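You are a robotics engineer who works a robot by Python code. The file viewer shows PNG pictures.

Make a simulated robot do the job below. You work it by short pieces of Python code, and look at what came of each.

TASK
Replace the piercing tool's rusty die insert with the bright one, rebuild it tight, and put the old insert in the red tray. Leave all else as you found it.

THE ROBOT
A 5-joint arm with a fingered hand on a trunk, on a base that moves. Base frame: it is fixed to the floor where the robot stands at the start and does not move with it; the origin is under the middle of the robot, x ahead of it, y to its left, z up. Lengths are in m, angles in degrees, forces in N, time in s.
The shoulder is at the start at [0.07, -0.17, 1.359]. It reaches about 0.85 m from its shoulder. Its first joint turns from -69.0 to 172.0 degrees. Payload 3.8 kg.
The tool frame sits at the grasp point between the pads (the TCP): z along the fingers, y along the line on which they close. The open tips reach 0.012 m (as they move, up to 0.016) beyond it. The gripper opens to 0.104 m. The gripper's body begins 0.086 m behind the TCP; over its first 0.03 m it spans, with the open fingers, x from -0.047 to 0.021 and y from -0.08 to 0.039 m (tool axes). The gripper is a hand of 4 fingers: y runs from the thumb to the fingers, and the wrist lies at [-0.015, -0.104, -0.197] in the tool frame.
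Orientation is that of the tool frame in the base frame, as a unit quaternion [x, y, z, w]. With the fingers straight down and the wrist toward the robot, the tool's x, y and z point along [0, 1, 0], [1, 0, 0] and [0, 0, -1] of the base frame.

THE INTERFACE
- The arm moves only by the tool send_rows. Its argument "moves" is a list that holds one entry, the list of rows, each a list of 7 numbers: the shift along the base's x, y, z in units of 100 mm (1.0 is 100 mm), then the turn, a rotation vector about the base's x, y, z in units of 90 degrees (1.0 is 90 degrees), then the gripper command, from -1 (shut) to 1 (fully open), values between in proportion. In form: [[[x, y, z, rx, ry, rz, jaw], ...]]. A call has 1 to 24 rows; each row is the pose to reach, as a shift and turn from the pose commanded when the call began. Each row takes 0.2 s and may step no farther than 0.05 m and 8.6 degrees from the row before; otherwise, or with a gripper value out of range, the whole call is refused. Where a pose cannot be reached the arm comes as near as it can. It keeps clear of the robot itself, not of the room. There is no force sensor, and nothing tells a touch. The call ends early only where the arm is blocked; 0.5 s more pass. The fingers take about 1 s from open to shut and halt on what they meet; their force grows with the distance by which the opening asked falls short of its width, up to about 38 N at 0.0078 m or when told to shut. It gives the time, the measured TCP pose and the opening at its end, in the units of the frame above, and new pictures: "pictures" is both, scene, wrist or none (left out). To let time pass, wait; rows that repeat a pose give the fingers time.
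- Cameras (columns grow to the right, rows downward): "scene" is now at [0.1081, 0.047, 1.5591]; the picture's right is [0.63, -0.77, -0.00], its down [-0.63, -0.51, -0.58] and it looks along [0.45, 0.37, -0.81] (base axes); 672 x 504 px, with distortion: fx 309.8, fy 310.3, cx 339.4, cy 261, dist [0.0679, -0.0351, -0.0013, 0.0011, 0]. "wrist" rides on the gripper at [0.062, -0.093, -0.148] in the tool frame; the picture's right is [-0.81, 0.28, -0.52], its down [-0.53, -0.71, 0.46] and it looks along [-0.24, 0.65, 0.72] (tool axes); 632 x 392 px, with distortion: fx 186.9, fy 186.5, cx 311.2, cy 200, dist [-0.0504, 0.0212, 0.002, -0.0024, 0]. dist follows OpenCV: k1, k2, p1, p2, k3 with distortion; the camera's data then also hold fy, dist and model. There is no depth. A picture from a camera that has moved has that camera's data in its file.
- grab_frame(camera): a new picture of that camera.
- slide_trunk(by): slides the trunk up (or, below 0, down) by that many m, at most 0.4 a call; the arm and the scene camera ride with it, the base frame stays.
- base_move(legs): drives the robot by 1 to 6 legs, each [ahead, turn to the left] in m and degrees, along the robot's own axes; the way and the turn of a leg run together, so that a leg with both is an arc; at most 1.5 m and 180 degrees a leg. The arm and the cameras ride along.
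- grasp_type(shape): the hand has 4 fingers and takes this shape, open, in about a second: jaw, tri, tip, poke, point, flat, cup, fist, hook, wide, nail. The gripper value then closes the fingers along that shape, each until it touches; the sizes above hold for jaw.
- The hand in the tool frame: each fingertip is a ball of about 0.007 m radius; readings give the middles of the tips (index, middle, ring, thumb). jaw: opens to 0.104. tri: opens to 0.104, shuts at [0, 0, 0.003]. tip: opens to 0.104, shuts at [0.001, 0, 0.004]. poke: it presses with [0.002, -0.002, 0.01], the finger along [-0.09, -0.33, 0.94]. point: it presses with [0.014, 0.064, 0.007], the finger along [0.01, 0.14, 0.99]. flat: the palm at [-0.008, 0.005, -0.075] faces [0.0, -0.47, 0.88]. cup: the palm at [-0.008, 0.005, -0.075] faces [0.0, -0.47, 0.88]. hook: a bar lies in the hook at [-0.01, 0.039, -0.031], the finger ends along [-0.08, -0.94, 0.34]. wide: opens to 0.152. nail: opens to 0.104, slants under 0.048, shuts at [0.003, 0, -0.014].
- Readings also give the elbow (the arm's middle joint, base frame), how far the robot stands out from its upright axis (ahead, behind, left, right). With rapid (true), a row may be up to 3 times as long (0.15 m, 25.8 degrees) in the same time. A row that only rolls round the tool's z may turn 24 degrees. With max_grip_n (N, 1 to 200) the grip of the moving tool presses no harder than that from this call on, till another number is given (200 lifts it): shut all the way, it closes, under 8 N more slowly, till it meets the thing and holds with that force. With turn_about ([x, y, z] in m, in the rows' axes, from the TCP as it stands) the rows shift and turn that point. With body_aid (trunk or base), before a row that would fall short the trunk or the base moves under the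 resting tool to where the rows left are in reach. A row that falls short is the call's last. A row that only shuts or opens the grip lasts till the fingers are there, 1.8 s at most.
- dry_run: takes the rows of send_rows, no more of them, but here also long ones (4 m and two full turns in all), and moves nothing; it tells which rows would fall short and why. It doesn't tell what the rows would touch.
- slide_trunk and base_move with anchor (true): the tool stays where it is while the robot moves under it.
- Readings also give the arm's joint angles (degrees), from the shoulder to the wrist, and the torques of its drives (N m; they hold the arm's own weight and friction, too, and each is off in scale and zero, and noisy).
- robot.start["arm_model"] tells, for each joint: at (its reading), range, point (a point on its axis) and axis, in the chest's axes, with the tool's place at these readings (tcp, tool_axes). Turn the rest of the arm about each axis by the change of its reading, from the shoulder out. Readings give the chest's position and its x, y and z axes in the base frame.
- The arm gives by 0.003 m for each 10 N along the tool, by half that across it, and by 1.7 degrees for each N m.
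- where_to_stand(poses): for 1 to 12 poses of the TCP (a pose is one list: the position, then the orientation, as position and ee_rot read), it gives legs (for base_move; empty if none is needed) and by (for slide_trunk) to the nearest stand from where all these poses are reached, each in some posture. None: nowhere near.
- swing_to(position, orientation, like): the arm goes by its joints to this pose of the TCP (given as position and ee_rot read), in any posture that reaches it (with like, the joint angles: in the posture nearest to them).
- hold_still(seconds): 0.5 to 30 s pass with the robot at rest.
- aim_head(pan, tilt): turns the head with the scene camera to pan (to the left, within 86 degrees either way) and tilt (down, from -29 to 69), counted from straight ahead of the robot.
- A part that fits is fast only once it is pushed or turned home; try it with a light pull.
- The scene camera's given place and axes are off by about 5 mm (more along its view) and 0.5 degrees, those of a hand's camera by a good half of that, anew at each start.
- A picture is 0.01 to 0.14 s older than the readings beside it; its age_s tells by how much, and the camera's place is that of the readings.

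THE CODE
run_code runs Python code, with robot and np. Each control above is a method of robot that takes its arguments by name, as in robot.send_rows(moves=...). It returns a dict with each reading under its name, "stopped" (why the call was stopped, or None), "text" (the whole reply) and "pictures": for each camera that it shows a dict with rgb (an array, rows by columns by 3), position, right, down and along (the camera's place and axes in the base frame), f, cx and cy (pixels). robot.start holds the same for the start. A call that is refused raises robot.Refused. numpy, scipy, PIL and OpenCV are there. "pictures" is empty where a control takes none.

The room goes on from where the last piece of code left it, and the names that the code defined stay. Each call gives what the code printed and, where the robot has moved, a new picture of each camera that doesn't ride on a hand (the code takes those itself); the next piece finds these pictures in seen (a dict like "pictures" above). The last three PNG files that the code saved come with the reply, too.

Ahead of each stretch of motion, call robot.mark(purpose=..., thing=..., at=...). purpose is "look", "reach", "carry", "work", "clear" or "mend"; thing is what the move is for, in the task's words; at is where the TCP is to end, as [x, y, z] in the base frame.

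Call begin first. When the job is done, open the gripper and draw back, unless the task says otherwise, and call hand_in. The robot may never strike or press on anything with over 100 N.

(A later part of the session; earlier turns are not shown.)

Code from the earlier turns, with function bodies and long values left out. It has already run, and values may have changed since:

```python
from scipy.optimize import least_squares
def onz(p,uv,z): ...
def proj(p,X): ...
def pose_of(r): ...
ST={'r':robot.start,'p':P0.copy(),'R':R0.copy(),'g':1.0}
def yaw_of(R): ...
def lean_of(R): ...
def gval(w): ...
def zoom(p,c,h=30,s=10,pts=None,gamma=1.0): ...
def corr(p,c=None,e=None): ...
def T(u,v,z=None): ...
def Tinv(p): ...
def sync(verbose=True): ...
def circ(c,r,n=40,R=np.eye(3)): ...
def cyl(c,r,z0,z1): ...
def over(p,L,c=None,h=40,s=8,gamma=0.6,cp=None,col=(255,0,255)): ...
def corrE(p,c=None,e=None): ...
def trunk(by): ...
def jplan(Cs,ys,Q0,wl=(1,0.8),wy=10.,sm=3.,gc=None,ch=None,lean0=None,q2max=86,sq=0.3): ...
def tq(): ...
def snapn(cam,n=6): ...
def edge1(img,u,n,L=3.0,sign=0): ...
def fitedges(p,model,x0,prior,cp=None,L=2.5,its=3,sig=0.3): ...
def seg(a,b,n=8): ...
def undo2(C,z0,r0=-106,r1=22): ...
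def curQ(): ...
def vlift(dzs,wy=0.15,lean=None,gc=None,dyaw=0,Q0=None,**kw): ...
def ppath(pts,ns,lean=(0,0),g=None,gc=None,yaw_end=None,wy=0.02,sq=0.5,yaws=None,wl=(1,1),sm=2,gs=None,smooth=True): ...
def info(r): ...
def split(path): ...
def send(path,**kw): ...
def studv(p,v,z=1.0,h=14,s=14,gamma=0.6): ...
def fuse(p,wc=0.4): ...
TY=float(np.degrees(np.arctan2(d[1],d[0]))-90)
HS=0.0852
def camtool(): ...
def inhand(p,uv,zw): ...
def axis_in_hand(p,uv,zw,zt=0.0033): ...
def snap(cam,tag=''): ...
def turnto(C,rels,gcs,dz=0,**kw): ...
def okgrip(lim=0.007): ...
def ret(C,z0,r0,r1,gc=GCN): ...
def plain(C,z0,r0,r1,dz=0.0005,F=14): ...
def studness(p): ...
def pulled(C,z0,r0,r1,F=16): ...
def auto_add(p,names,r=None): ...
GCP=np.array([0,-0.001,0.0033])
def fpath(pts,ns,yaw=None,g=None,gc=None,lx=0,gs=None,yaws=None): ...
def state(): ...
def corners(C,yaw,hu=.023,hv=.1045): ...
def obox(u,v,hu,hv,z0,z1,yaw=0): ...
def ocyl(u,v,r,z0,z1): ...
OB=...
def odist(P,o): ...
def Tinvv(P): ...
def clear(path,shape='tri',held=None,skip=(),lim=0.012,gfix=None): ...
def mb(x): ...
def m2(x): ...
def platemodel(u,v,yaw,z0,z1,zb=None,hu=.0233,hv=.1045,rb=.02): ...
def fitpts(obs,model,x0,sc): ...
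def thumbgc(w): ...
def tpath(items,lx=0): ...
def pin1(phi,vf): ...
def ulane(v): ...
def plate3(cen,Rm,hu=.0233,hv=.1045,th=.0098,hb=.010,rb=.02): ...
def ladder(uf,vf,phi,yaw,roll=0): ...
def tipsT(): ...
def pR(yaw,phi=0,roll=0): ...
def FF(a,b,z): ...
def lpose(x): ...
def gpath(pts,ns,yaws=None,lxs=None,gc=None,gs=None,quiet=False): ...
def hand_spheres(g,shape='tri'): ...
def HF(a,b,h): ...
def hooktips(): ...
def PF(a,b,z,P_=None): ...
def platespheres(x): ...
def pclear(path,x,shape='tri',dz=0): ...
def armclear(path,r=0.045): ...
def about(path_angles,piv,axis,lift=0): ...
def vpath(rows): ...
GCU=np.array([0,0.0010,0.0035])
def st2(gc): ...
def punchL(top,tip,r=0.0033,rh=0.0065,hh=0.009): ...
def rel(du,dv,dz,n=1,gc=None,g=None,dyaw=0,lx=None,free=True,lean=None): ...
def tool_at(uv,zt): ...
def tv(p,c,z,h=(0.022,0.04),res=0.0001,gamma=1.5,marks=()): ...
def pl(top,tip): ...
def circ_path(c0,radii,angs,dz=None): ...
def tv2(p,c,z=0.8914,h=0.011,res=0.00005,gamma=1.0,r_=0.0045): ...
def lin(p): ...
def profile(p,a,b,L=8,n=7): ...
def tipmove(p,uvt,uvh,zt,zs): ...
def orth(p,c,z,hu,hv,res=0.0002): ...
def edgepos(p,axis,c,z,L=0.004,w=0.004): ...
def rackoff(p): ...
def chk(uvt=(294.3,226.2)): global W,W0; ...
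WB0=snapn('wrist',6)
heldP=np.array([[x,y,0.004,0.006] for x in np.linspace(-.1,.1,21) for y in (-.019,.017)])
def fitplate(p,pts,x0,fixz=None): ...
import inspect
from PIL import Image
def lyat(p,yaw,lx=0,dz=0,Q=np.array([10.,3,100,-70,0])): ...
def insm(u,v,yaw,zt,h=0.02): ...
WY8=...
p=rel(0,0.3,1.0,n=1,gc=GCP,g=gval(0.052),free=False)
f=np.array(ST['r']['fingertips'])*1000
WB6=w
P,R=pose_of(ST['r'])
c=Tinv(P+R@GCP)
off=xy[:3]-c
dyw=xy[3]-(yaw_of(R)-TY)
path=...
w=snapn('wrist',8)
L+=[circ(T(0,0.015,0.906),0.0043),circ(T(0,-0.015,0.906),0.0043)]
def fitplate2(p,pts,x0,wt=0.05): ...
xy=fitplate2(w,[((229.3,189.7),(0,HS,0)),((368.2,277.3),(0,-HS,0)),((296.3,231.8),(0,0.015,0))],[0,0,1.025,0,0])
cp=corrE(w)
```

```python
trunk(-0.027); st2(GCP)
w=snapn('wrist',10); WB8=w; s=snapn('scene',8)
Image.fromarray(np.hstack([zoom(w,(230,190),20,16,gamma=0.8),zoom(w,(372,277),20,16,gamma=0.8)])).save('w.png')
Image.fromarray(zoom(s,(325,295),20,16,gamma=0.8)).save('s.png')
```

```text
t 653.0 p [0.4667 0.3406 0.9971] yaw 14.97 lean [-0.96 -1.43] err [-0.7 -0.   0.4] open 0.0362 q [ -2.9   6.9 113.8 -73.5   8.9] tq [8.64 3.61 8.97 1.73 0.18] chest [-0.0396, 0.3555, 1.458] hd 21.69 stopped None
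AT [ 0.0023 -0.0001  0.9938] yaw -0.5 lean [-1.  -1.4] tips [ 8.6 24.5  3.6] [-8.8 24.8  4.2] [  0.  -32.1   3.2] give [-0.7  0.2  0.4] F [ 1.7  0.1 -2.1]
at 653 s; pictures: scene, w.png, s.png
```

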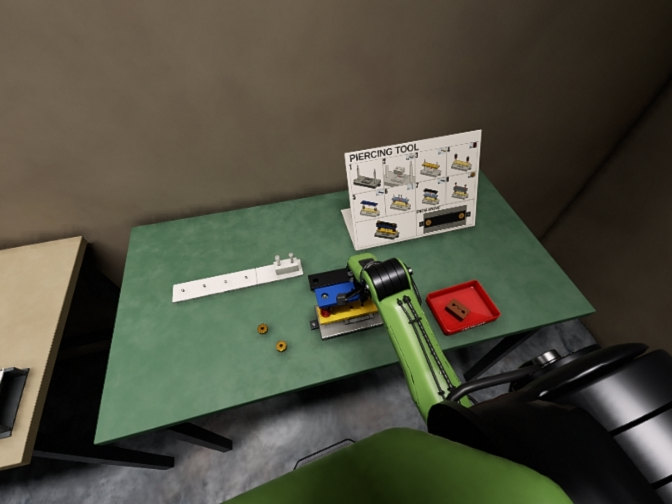

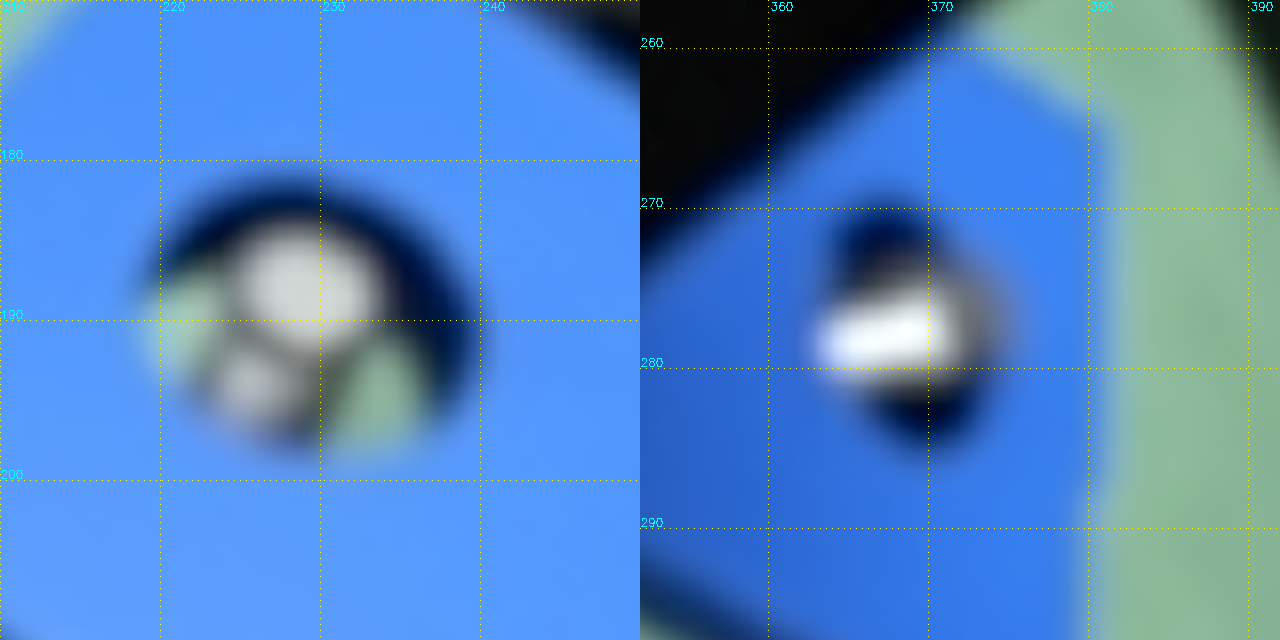

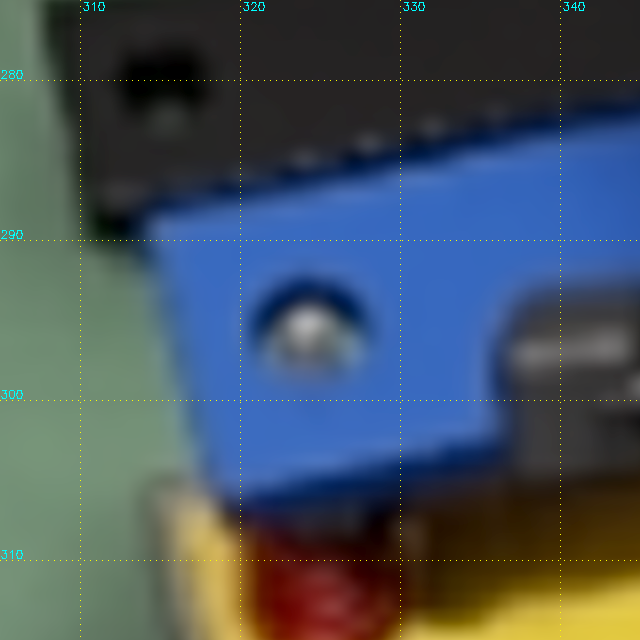

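```python
xy=fitplate2(w,[((229.3,189.8),(0,HS,0)),((368.3,277.2),(0,-HS,0)),((296.3,231.8),(0,0.015,0))],[0,0,0.998,0,0])
cp=corrE(w)
for zs in (0.9995,1.001):
    print(zs,'L',Tinv(onz(cp,(229.3,187.8),zs)).round(4),'R',Tinv(onz(cp,(372.2,276.7),zs)).round(4))
print('yellow at the same stage')
fitplate2(WY8,[((229.9,191.5),(0,HS,0)),((370.2,277.9),(0,-HS,0)),((297,232.9),(0,0.015,0))],[0,0,0.994,0,0])
cp=corrE(WY8)
for zs in (0.9995,1.001):
    print(zs,'L',Tinv(onz(cp,(232,186.7),zs)).round(4),'R',Tinv(onz(cp,(374.8,275.7),zs)).round(4))
```

```text
[-0.0001  0.0004  0.9972 -0.0408  1.911 ] [ 0.1 -0.1  0.1 -0.1 -0.1  0.2  0.1]
  hole [-0.      0.0855  1.0001]
  hole [-0.0002 -0.0848  0.9944]
0.9995 L [0.0019 0.0866 0.9995] R [-0.0003 -0.0853  0.9995]
1.001 L [0.001  0.0864 1.001 ] R [-0.0013 -0.0837  1.001 ]
yellow at the same stage
[-0.0003 -0.0007  0.9943 -0.0212  1.149 ] [ 0.  -0.   0.  -0.  -0.1  0.1  0.1]
  hole [-0.0003  0.0845  0.996 ]
  hole [-0.0003 -0.0859  0.9926]
0.9995 L [0.0026 0.0851 0.9995] R [ 0.0007 -0.0854  0.9995]
1.001 L [0.0016 0.085  1.001 ] R [-0.0002 -0.0838  1.001 ]
at 653 s; pictures: none, as the robot has not moved
```

```python
trunk(-0.014); st2(GCP)
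w=snapn('wrist',8)
Image.fromarray(np.hstack([zoom(w,(232,186),20,16,gamma=0.9),zoom(w,(372,277),20,16,gamma=0.9)])).save('w.png')
```

```text
t 653.9 p [0.4674 0.339  0.9815] yaw 15.13 lean [-0.95 -1.43] err [-0.  -1.6 -1.2] open 0.0362 q [ -2.9   6.8 113.7 -73.3   8.8] tq [9.52 2.61 9.42 1.77 0.18] chest [-0.0401, 0.3553, 1.443] hd 21.69 stopped None
AT [ 0.0025 -0.0018  0.9782] yaw -0.4 lean [-1.  -1.4] tips [ 8.6 24.5  3.6] [-8.8 24.8  4.2] [  0.  -32.1   3.2] give [-0.5 -1.6 -1.2] F [ 0.9  1.4 -0.8]
at 654 s; pictures: scene, w.png
```

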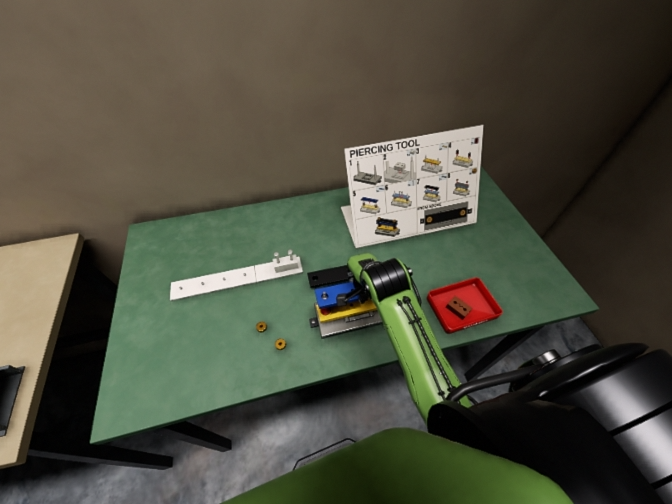

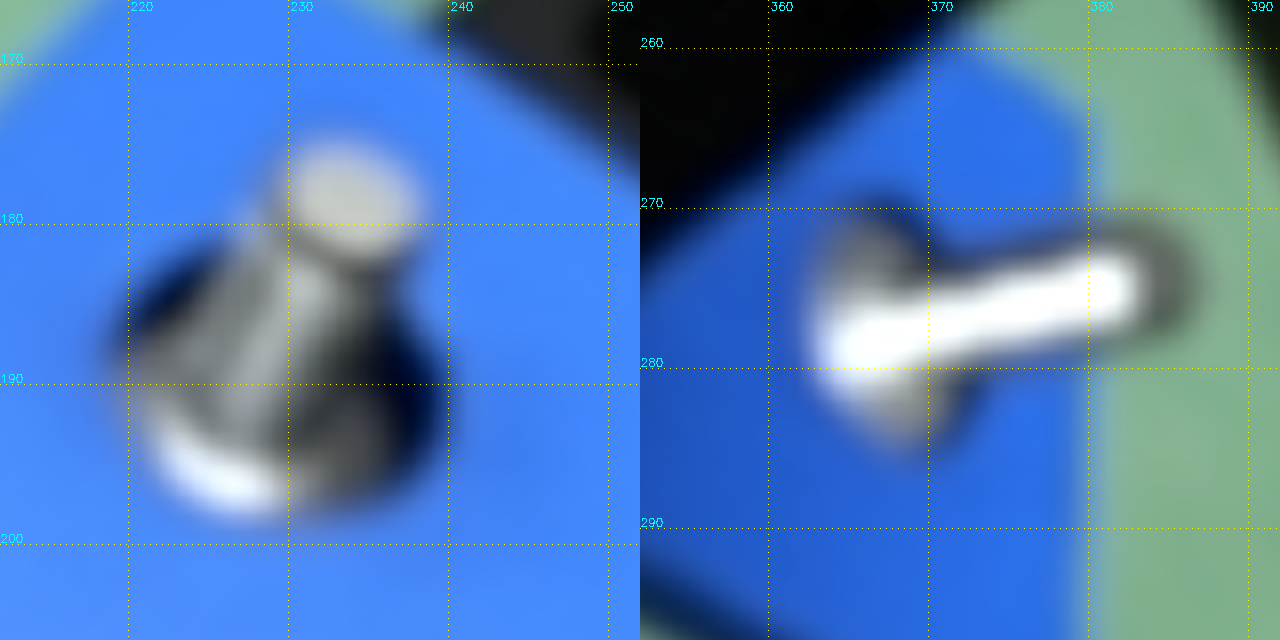

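```python
trunk(-0.008); st2(GCP)
w=snapn('wrist',8)
Image.fromarray(np.hstack([zoom(w,(232,186),20,16,gamma=0.9),zoom(w,(372,277),20,16,gamma=0.9)])).save('w.png')
```

```text
t 654.6 p [0.4681 0.3397 0.974 ] yaw 14.97 lean [-0.96 -1.43] err [ 0.7 -0.9 -0.7] open 0.0362 q [ -3.    6.9 113.9 -73.4   8.9] tq [8.92 4.07 9.2  1.74 0.18] chest [-0.0404, 0.3544, 1.436] hd 21.69 stopped None
AT [ 0.0034 -0.0013  0.9707] yaw -0.5 lean [-1.  -1.4] tips [ 8.6 24.5  3.6] [-8.8 24.8  4.2] [  0.  -32.1   3.2] give [ 0.4 -1.1 -0.7] F [ 1.8 -0.7 -1.3]
at 655 s; pictures: scene, w.png
```

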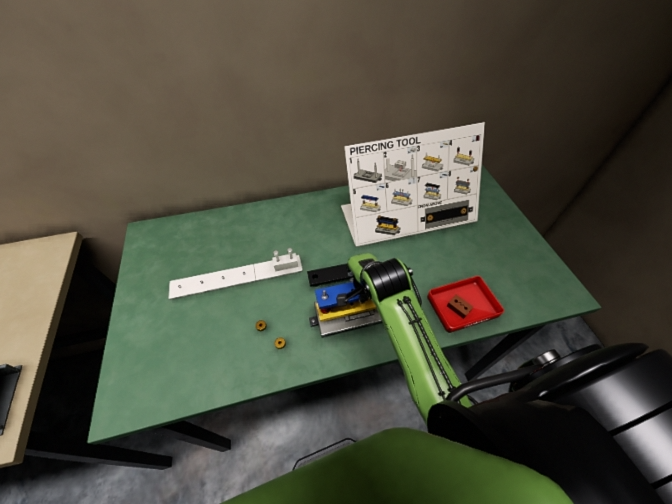

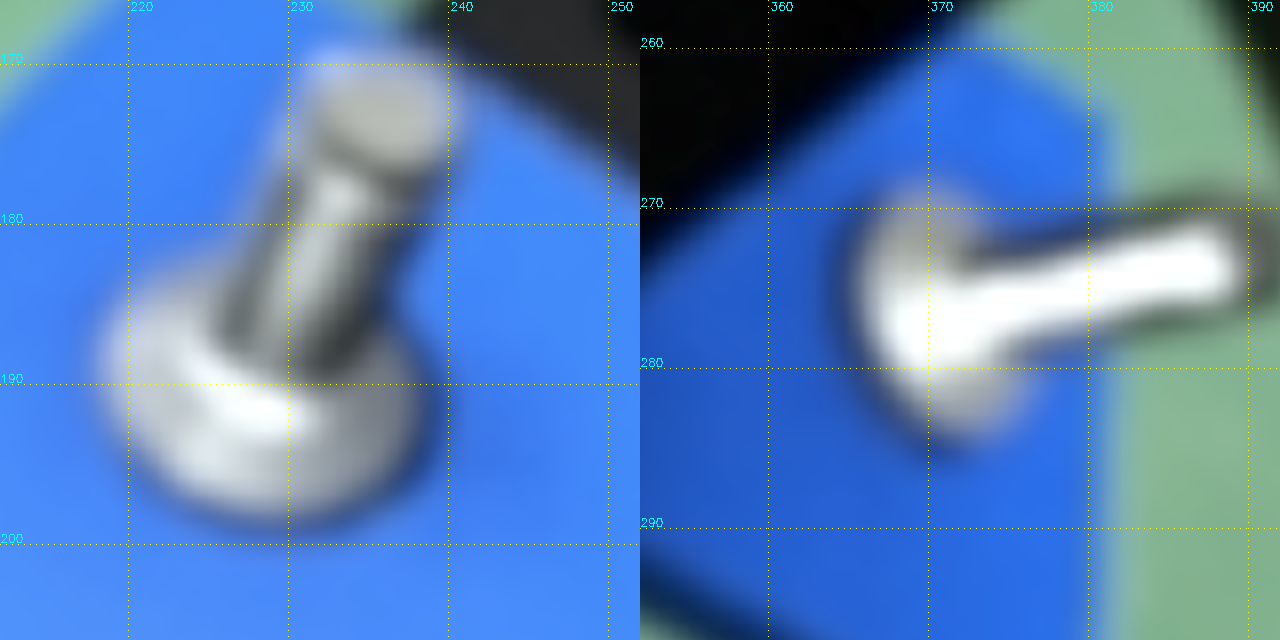

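```python
trunk(-0.019); st2(GCP)
w=snapn('wrist',8); WB9=w
Image.fromarray(np.vstack([over(w,platemodel(0,0,0,0.9495,0.9595,hu=0.024),c=(290,235),h=(110,70),s=5,gamma=0.8),over(WB0,platemodel(0,0,0,0.9495,0.9595,hu=0.024),c=(290,235),h=(110,70),s=5,gamma=0.8)])).save('w.png')
```

```text
t 655.4 p [0.4666 0.3385 0.9586] yaw 15.06 lean [-0.93 -1.6 ] err [-0.8 -2.1  2.9] open 0.0362 q [ -2.8   6.9 114.1 -73.8   8.9] tq [7.23 3.87 7.14 1.09 0.08] chest [-0.0401, 0.3559, 1.4168] hd 21.69 stopped None
AT [ 0.0016 -0.0021  0.9553] yaw -0.4 lean [-0.9 -1.6] tips [ 8.6 24.5  3.6] [-8.8 24.8  4.2] [  0.  -32.1   3.2] give [-1.4 -1.8  2.9] F [ 1.8 -1.2 -6.4]
at 655 s; pictures: scene, w.png
```

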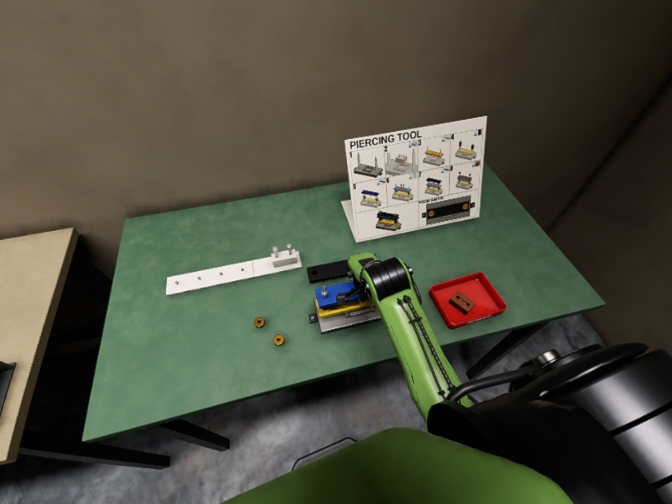

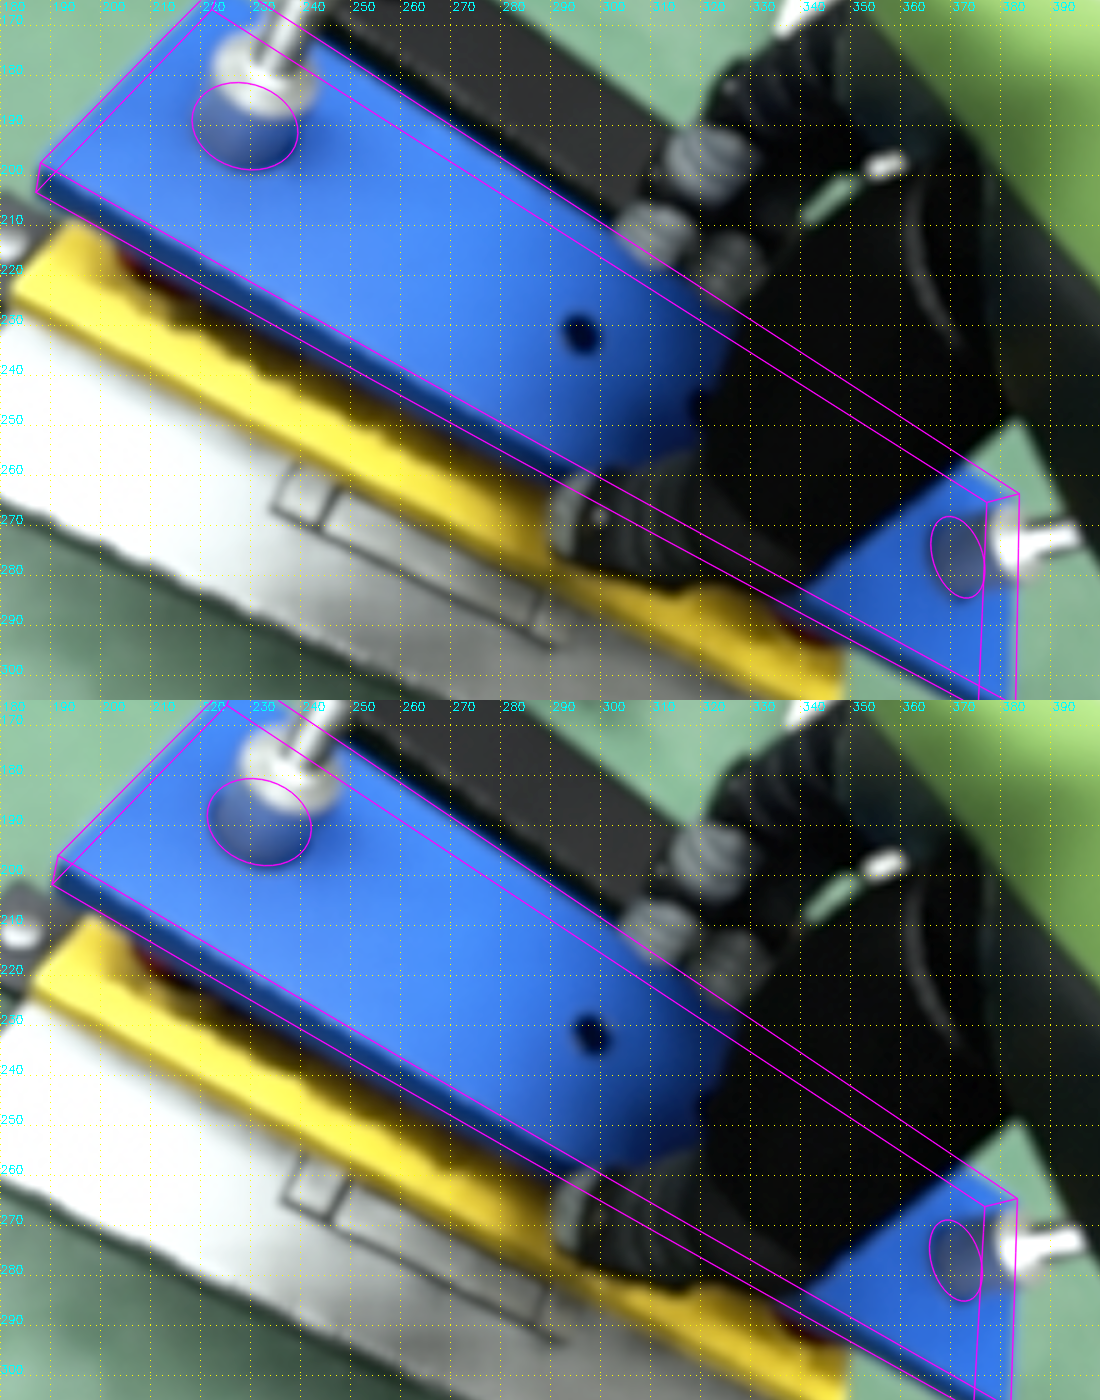

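```python
sync()
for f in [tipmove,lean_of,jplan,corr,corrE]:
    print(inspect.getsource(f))
OB['blue']=('b',0,0,0.024,0.1045,0.945,0.9595,0); OB['black']=('b',0.1275,0.004,0.025,0.106,0.85,0.875,0)
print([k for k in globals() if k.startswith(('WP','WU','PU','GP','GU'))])
```

```text
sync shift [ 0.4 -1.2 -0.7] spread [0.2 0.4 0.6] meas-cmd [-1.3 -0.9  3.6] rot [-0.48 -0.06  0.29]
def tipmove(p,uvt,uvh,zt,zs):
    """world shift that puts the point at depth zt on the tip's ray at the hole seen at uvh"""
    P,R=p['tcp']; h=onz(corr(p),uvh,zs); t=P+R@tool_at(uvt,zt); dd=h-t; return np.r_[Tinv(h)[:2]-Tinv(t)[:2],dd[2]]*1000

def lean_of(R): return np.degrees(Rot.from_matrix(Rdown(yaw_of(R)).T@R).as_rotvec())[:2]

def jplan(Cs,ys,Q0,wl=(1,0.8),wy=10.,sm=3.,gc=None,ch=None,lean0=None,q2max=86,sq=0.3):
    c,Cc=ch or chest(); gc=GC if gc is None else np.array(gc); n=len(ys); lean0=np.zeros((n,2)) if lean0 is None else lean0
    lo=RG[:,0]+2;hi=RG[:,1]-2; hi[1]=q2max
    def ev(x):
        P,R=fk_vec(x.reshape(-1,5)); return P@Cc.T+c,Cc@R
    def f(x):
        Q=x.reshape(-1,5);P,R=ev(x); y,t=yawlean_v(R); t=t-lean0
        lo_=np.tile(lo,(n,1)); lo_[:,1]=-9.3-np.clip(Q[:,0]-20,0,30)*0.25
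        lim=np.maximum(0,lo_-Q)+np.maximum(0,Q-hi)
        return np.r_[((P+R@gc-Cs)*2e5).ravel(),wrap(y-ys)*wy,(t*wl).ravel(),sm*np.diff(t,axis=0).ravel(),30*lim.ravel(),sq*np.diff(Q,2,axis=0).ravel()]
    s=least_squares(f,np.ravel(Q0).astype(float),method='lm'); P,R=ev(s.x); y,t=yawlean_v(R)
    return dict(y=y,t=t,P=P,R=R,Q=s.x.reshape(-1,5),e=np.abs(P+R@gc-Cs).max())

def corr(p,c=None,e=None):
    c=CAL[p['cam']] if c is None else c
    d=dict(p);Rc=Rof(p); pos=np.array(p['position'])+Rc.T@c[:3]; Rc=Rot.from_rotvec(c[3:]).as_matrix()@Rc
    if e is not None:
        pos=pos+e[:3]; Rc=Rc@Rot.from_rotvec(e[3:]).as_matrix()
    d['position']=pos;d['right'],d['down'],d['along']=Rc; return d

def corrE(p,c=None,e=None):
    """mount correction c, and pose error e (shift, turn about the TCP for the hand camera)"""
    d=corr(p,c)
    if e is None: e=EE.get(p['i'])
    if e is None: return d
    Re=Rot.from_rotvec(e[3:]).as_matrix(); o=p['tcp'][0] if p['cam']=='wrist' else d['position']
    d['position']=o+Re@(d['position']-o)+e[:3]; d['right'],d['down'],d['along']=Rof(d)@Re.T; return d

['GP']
at 655 s; pictures: scene
```

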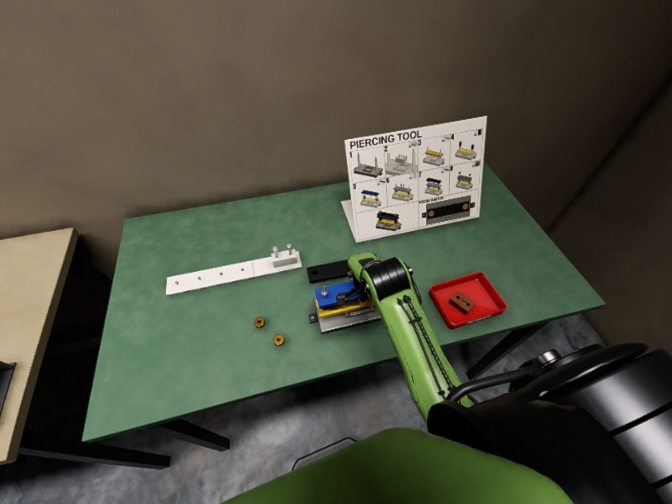

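```python
robot.mark(purpose="clear",thing="blue plate",at=list(map(float,T(0.002,0,0.985))))
send([(ST['p']+[0,0,0.002],ST['R'],gval(0.06))]*2)
a=ST['p']+ST['R']@GCU
path=gpath([a+[0,0,0.028],T(0.05,0.008,1.0),T(0.13,0.07,1.0),T(0.19,0.135,0.975),T(0.2,0.145,0.947)],[1,2,3,3,2],yaws=[0,0,7,15,16.5],lxs=[-1,-0.5,0,0,0],gc=GCU,gs=[gval(0.06),gval(0.05),gval(0.035),gval(0.028),gval(0.028)])
clear(path,lim=0.02); armclear(path)
```

```text
t 656.2 p [0.4665 0.3405 0.9565] yaw 15.05 lean [-0.79 -1.41] err [-1.4  1.1 -0.5] open 0.0481 q [ -2.8   6.7 114.  -73.7   8.8] tq [5.39 2.02 6.43 0.84 0.04] chest [-0.0398, 0.356, 1.4171] hd 21.69 stopped None
yaw [-0.  -0.  -0.   2.3  4.7  7.   9.7 12.3 15.  15.8 16.5] lx [-1.  -0.8 -0.5 -0.3 -0.2 -0.  -0.  -0.  -0.  -0.  -0. ] ly [-2.2 -1.9 -1.6 -0.7  0.   0.6  0.9  0.9  0.8  0.5  0.2] q [ 36.  -6.  57. -56.  -8.]
clearances mm: {'blue/thumb': (np.float64(4.9), 0), 'blue/finger': (np.float64(11.8), 0), 'puR/finger': (np.float64(14.4), 10), 'puR/thumb': (np.float64(14.7), 10)}
forearm (np.float64(0.1044), 'studL', 10)
at 656 s; pictures: scene
```

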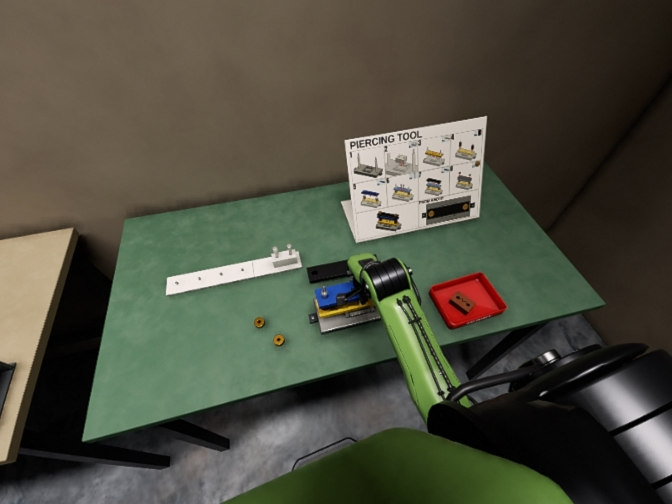

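```python
robot.mark(purpose="reach",thing="punch",at=list(map(float,T(0.1996,0.1451,0.9255))))
send(path); t0=tq(); st2(GCU); sync()
w=snapn('wrist',10); WU0=w; s=snapn('scene',8); SU0=s
L=cyl(T(0.1996,0.1451),0.0072,0.921,0.930)+cyl(T(0.1997,0.185),0.0072,0.921,0.930)+[circ(T(0.1996,0.1451,0.8914),0.004),circ(T(0.1997,0.185,0.8914),0.004)]
Image.fromarray(over(w,L,c=(285,232),h=(50,40),s=12,gamma=1.0)).save('w.png')
Image.fromarray(over(s,platemodel(0,0,0,0.9495,0.9595,hu=0.024),c=(345,295),h=(45,35),s=12,gamma=0.8)).save('s.png')
```

```text
t 659.7 p [0.6178 0.5341 0.95  ] yaw 31.85 lean [-0.09  0.31] err [ 1.1  1.7 -0.5] open 0.0274 q [ 36.2  -6.4  56.5 -56.   -8.1] tq [14.68 -0.08  6.1   0.76  0.1 ] chest [-0.04, 0.356, 1.4171] hd 21.69 stopped None
AT [0.2015 0.1463 0.9465] yaw 16.3 lean [-0.1  0.3] tips [ 8.6 20.7  3.9] [-9.4 20.6  3.9] [ -0.4 -22.9   2.8] give [ 1.5  1.3 -0.5] F [0. 0. 0.]
sync shift [-0.   0.2 -0.1] spread [0.6 0.7 0.5] meas-cmd [ 1.1  1.5 -0.4] rot [ 0.15 -0.01 -0.16]
at 660 s; pictures: scene, w.png, s.png
```

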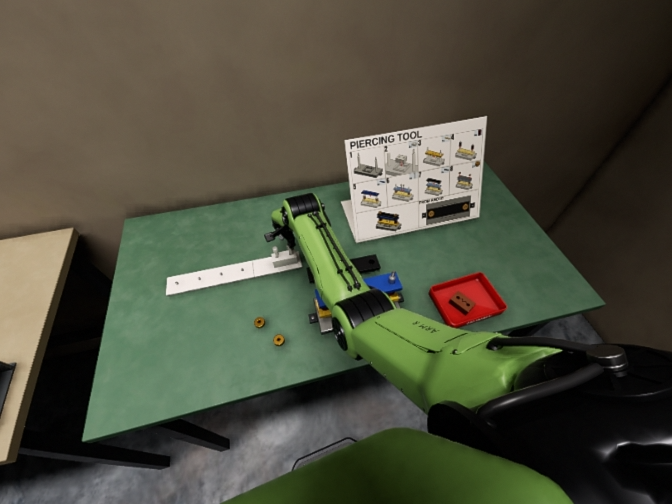

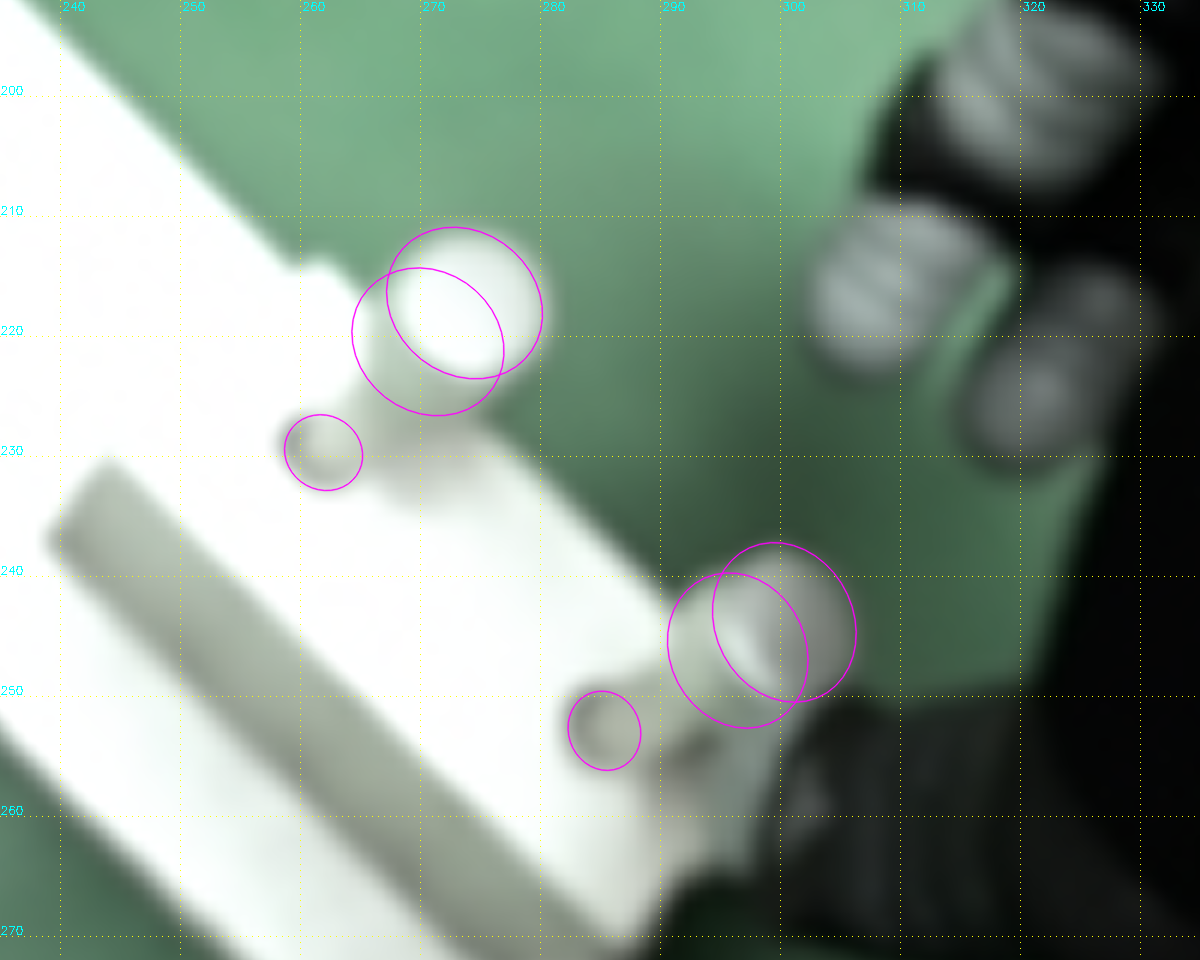

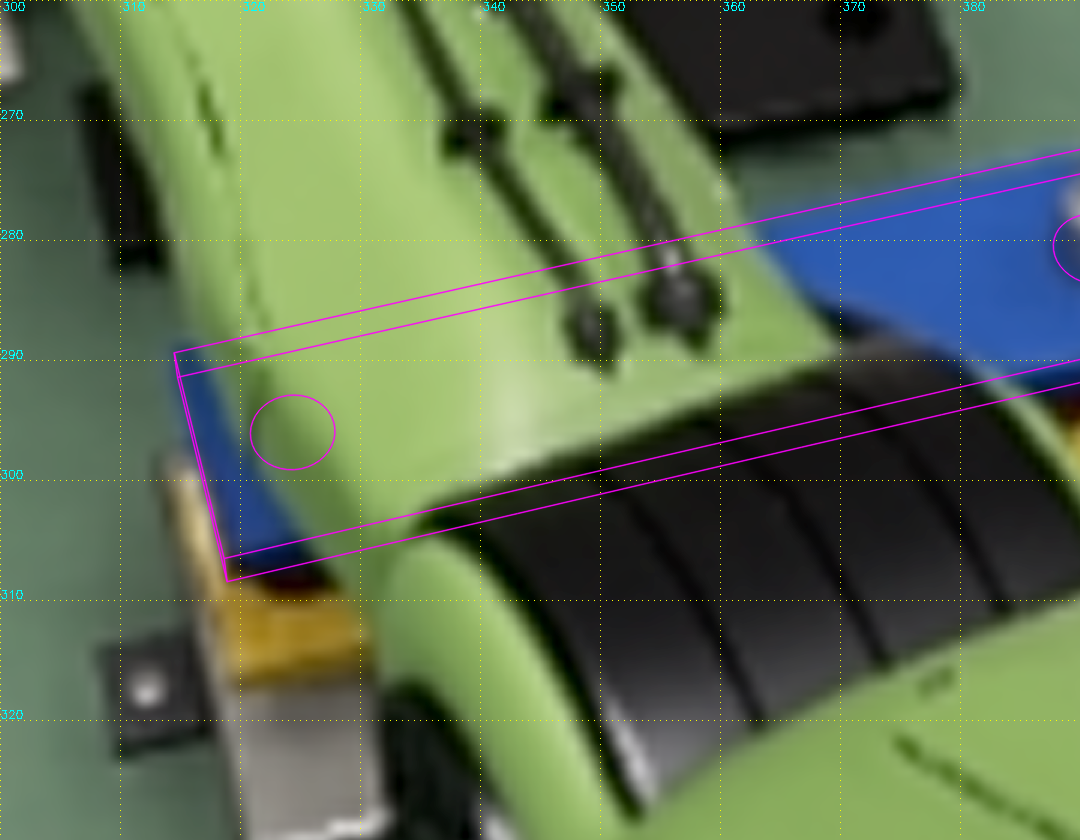

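```python
P,R=pose_of(ST['r']); m=Tinv(P+R@GCU)
p=rel((0.1996-m[0])*1e3+0.5,(0.1451-m[1])*1e3+0.4,(0.9255-m[2])*1e3,n=2,gc=GCU,g=gval(0.024),lean=(0,0))
send(p); t0=tq(); st2(GCU)
w=snapn('wrist',10)
Image.fromarray(over(w,L,c=(300,235),h=(40,35),s=14,gamma=1.0)).save('w.png')
```

```text
yaw 16.5 lean [ 0. -0.] q [ 36.  -6.  53. -52.  -8.]
t 660.4 p [0.6165 0.532  0.9296] yaw 31.69 lean [-0.14  0.21] err [1.  0.5 0.2] open 0.0245 q [ 36.3  -6.2  52.2 -51.7  -8.1] tq [14.8  -0.63  6.68  0.61  0.09] chest [-0.0399, 0.356, 1.4171] hd 21.69 stopped None
AT [0.1997 0.1447 0.9261] yaw 16.2 lean [-0.1  0.2] tips [ 9.  16.5  2.5] [-9.4 17.8  3. ] [  0.2 -16.4   1.6] give [1.1 0.3 0.2] F [0. 0. 0.]
at 660 s; pictures: scene, w.png
```

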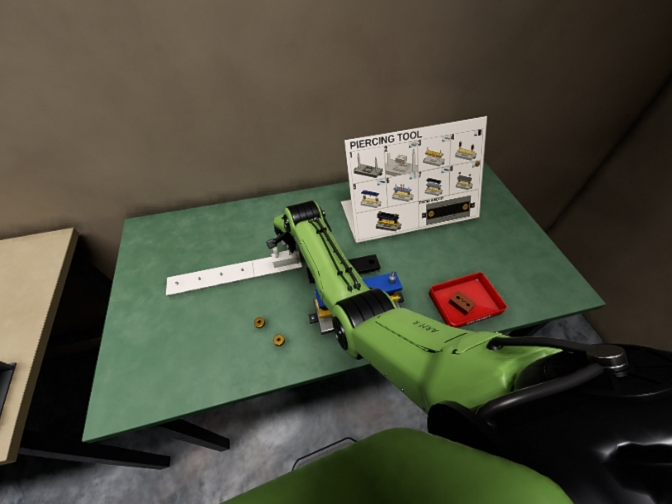

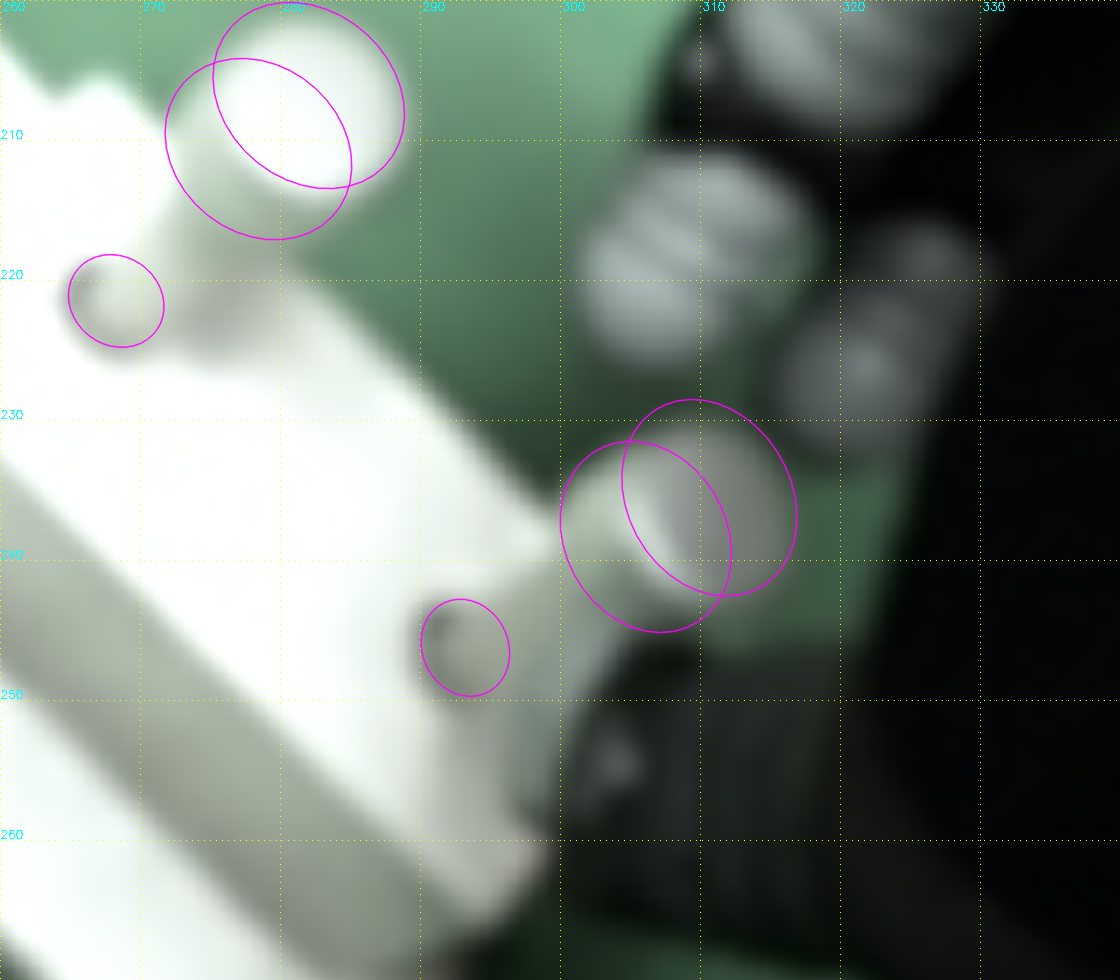

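```python
send([(ST['p']-[0,0,0.0005],ST['R'],-1.)]*2,max_grip_n=7); st2(GCU)
w=snapn('wrist',10); WU1=w
Image.fromarray(over(w,L,c=(300,240),h=(35,30),s=14,gamma=1.0)).save('w.png')
f=np.array(ST['r']['fingertips'])*1000
```

```text
t 662.1 p [0.6161 0.5324 0.9288] yaw 31.69 lean [-0.14  0.21] err [ 0.6  0.9 -0.1] open 0.0044 q [ 36.1  -6.2  52.3 -51.7  -8.1] tq [14.62 -1.43  5.98  0.7   0.09] chest [-0.0398, 0.356, 1.4171] hd 21.69 stopped None
AT [0.1994 0.1452 0.9253] yaw 16.2 lean [-0.1  0.2] tips [8.6 9.  4.7] [-9.1  8.3  4.8] [  0.  -11.3   3. ] give [ 0.8  0.8 -0.1] F [ 1.1  1.8 -2.2]
at 662 s; pictures: scene, w.png
```

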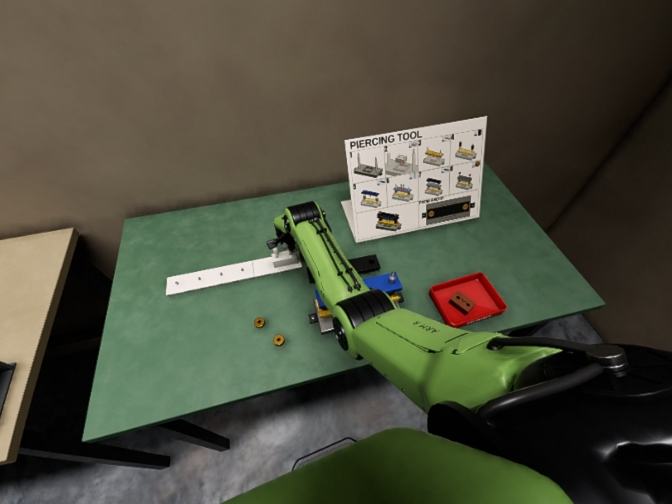

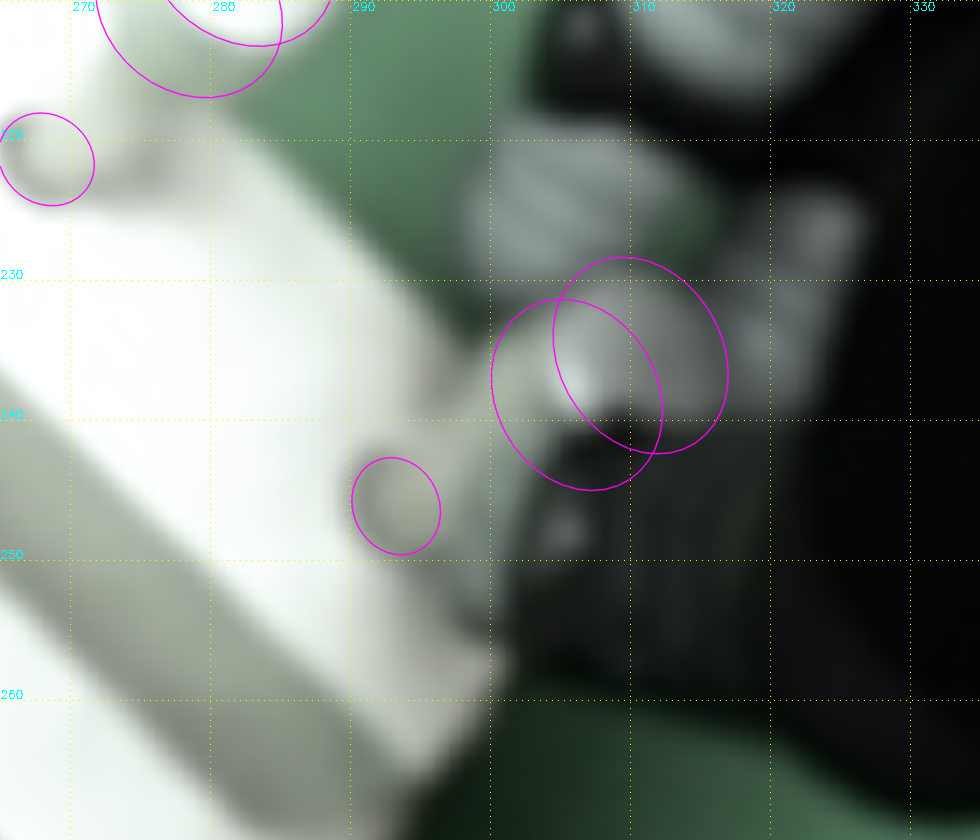

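```python
robot.mark(purpose="carry",thing="punch",at=list(map(float,T(-0.0005,-0.0145,0.966))))
trunk(0.048); st2(GCU); sync()
w=snapn('wrist',10); WU2=w
P,R=pose_of(ST['r']); c=P+R@GCU
L2=cyl(c,0.0072,c[2]-0.0045,c[2]+0.0047)+cyl(c,0.004,c[2]-0.0673,c[2]-0.0045)+[circ(T(0.1996,0.1451,0.8914),0.004)]
Image.fromarray(over(w,L2,c=(295,245),h=(30,25),s=18,gamma=1.5)).save('w.png')
s=snapn('scene',8)
Image.fromarray(zoom(s,(290,255),(30,25),16,gamma=0.8)).save('s.png')
```

```text
t 663.3 p [0.6168 0.5321 0.9758] yaw 31.69 lean [-0.14  0.21] err [ 1.3  0.6 -1.1] open 0.0047 q [ 36.1  -6.2  52.2 -51.7  -8.1] tq [14.67 -0.04  6.32  0.68  0.04] chest [-0.0406, 0.3559, 1.4648] hd 21.69 stopped None
AT [0.2    0.1447 0.9723] yaw 16.2 lean [-0.1  0.2] tips [9.1 9.2 3.2] [-9.1  8.3  4.8] [  0.  -11.3   3. ] give [ 1.4  0.3 -1.1] F [ 1.3 -0.2 -1.4]
sync shift [ 0.3 -0.4 -0. ] spread [0.8 0.2 0.8] meas-cmd [ 0.9  1.  -1.1] rot [ 0.26 -0.01 -0.29]
at 663 s; pictures: scene, w.png, s.png
```

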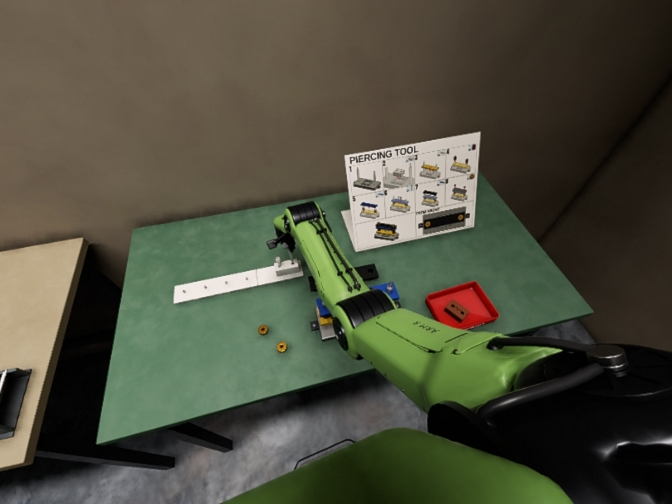

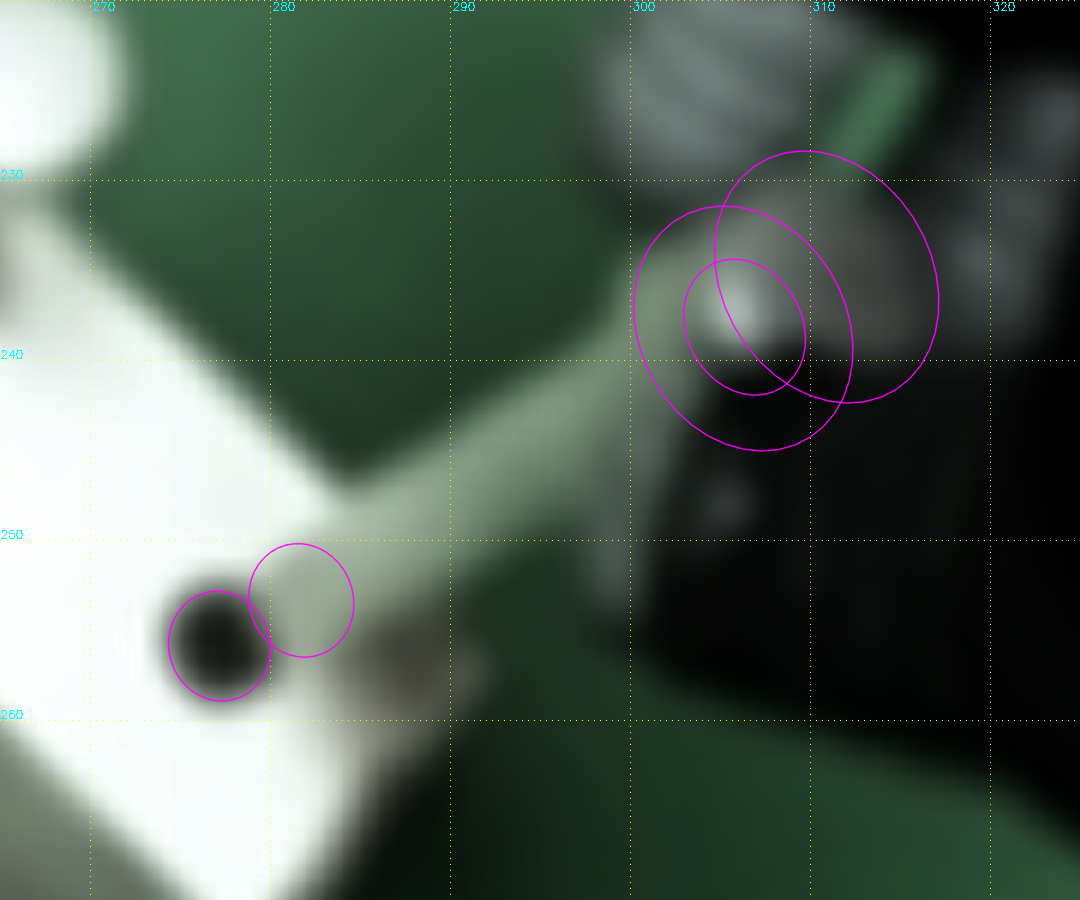

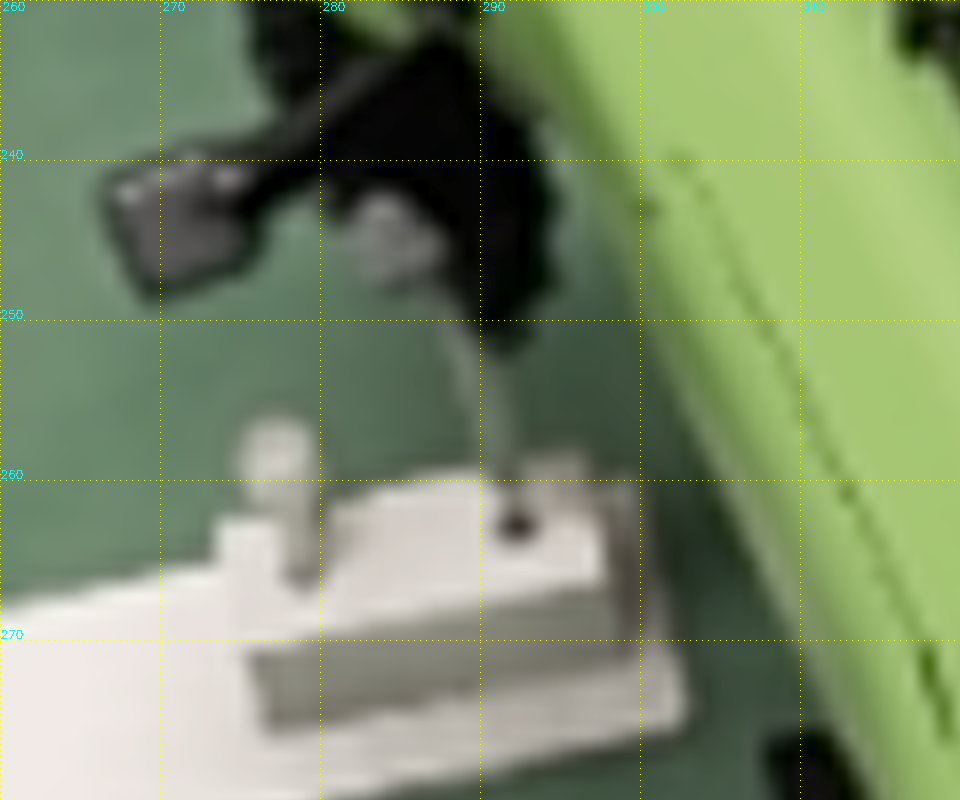

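```python
OB.pop('puR')
heldU=np.array([[GCU[0],GCU[1],GCU[2]+z,0.004] for z in np.linspace(0.005,0.0635,9)])
r=ppath([T(0.185,0.125,1.01),T(0.11,0.045,1.05),T(0.03,-0.008,1.053),T(-0.0003,-0.0145,1.048),T(-0.0003,-0.0145,1.039)],[2,3,3,2,1],lean=(0,0),gc=GCU); info(r)
clear(r['path'],held=heldU,gfix=gval(0.008),lim=0.03)
send(r['path']); t0=tq(); st2(GCU); sync()
w=snapn('wrist',12); WU3=w
def punchm(zt=0.0673):
    P,R=pose_of(ST['r']); c=P+R@GCU
    return [circ(c+R@[0,0,-0.0047],0.0072),circ(c+R@[0,0,0.0045],0.0072),circ(c+R@[0,0,zt],0.004)]
LH=[circ(T(0,0.015,0.9595),0.0045),circ(T(0,-0.015,0.9595),0.0045)]
Image.fromarray(over(w,punchm()+LH,c=(285,248),h=(35,25),s=16,gamma=1.0)).save('w.png')
s=snapn('scene',8)
Image.fromarray(over(s,punchm()+LH,c=(360,295),h=(30,25),s=16,gamma=0.8)).save('s.png')
```

```text
yaw [16. 16. 15. 12.  8.  4.  1. -2. -5. -6. -7. -7.] 
lean [0.  0.1 0.3 0.1 0.  0.1 0.1 0.1 0.2 0.  0.1 0. ] end [0.   0.02] [ -1.  10. 120. -83.  16.] rot 4.0 step 0.039
clearances mm: {'blue/HELD': (np.float64(12.0), 10), 'rack/HELD': (np.float64(23.0), 0)}
t 665.9 p [0.4645 0.3257 1.042 ] yaw 9.24 lean [ 0.01 -0.16] err [-1.7  0.1 -0.5] open 0.0047 q [ -1.4   9.5 120.4 -83.   15.8] tq [6.31 4.17 6.25 0.66 0.16] chest [-0.0405, 0.3559, 1.4647] hd 21.69 stopped None
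AT [-0.0019 -0.0139  1.0385] yaw -6.3 lean [ 0.  -0.2] tips [9.1 9.2 3.2] [-9.1  8.3  4.8] [  0.  -11.3   3. ] give [-1.6  0.6 -0.5] F [0. 0. 0.]
sync shift [-0.3  0.2  0. ] spread [0.3 0.1 0.9] meas-cmd [-1.4 -0.  -0.5] rot [-0.18 -0.02  0.28]
at 666 s; pictures: scene, w.png, s.png
```

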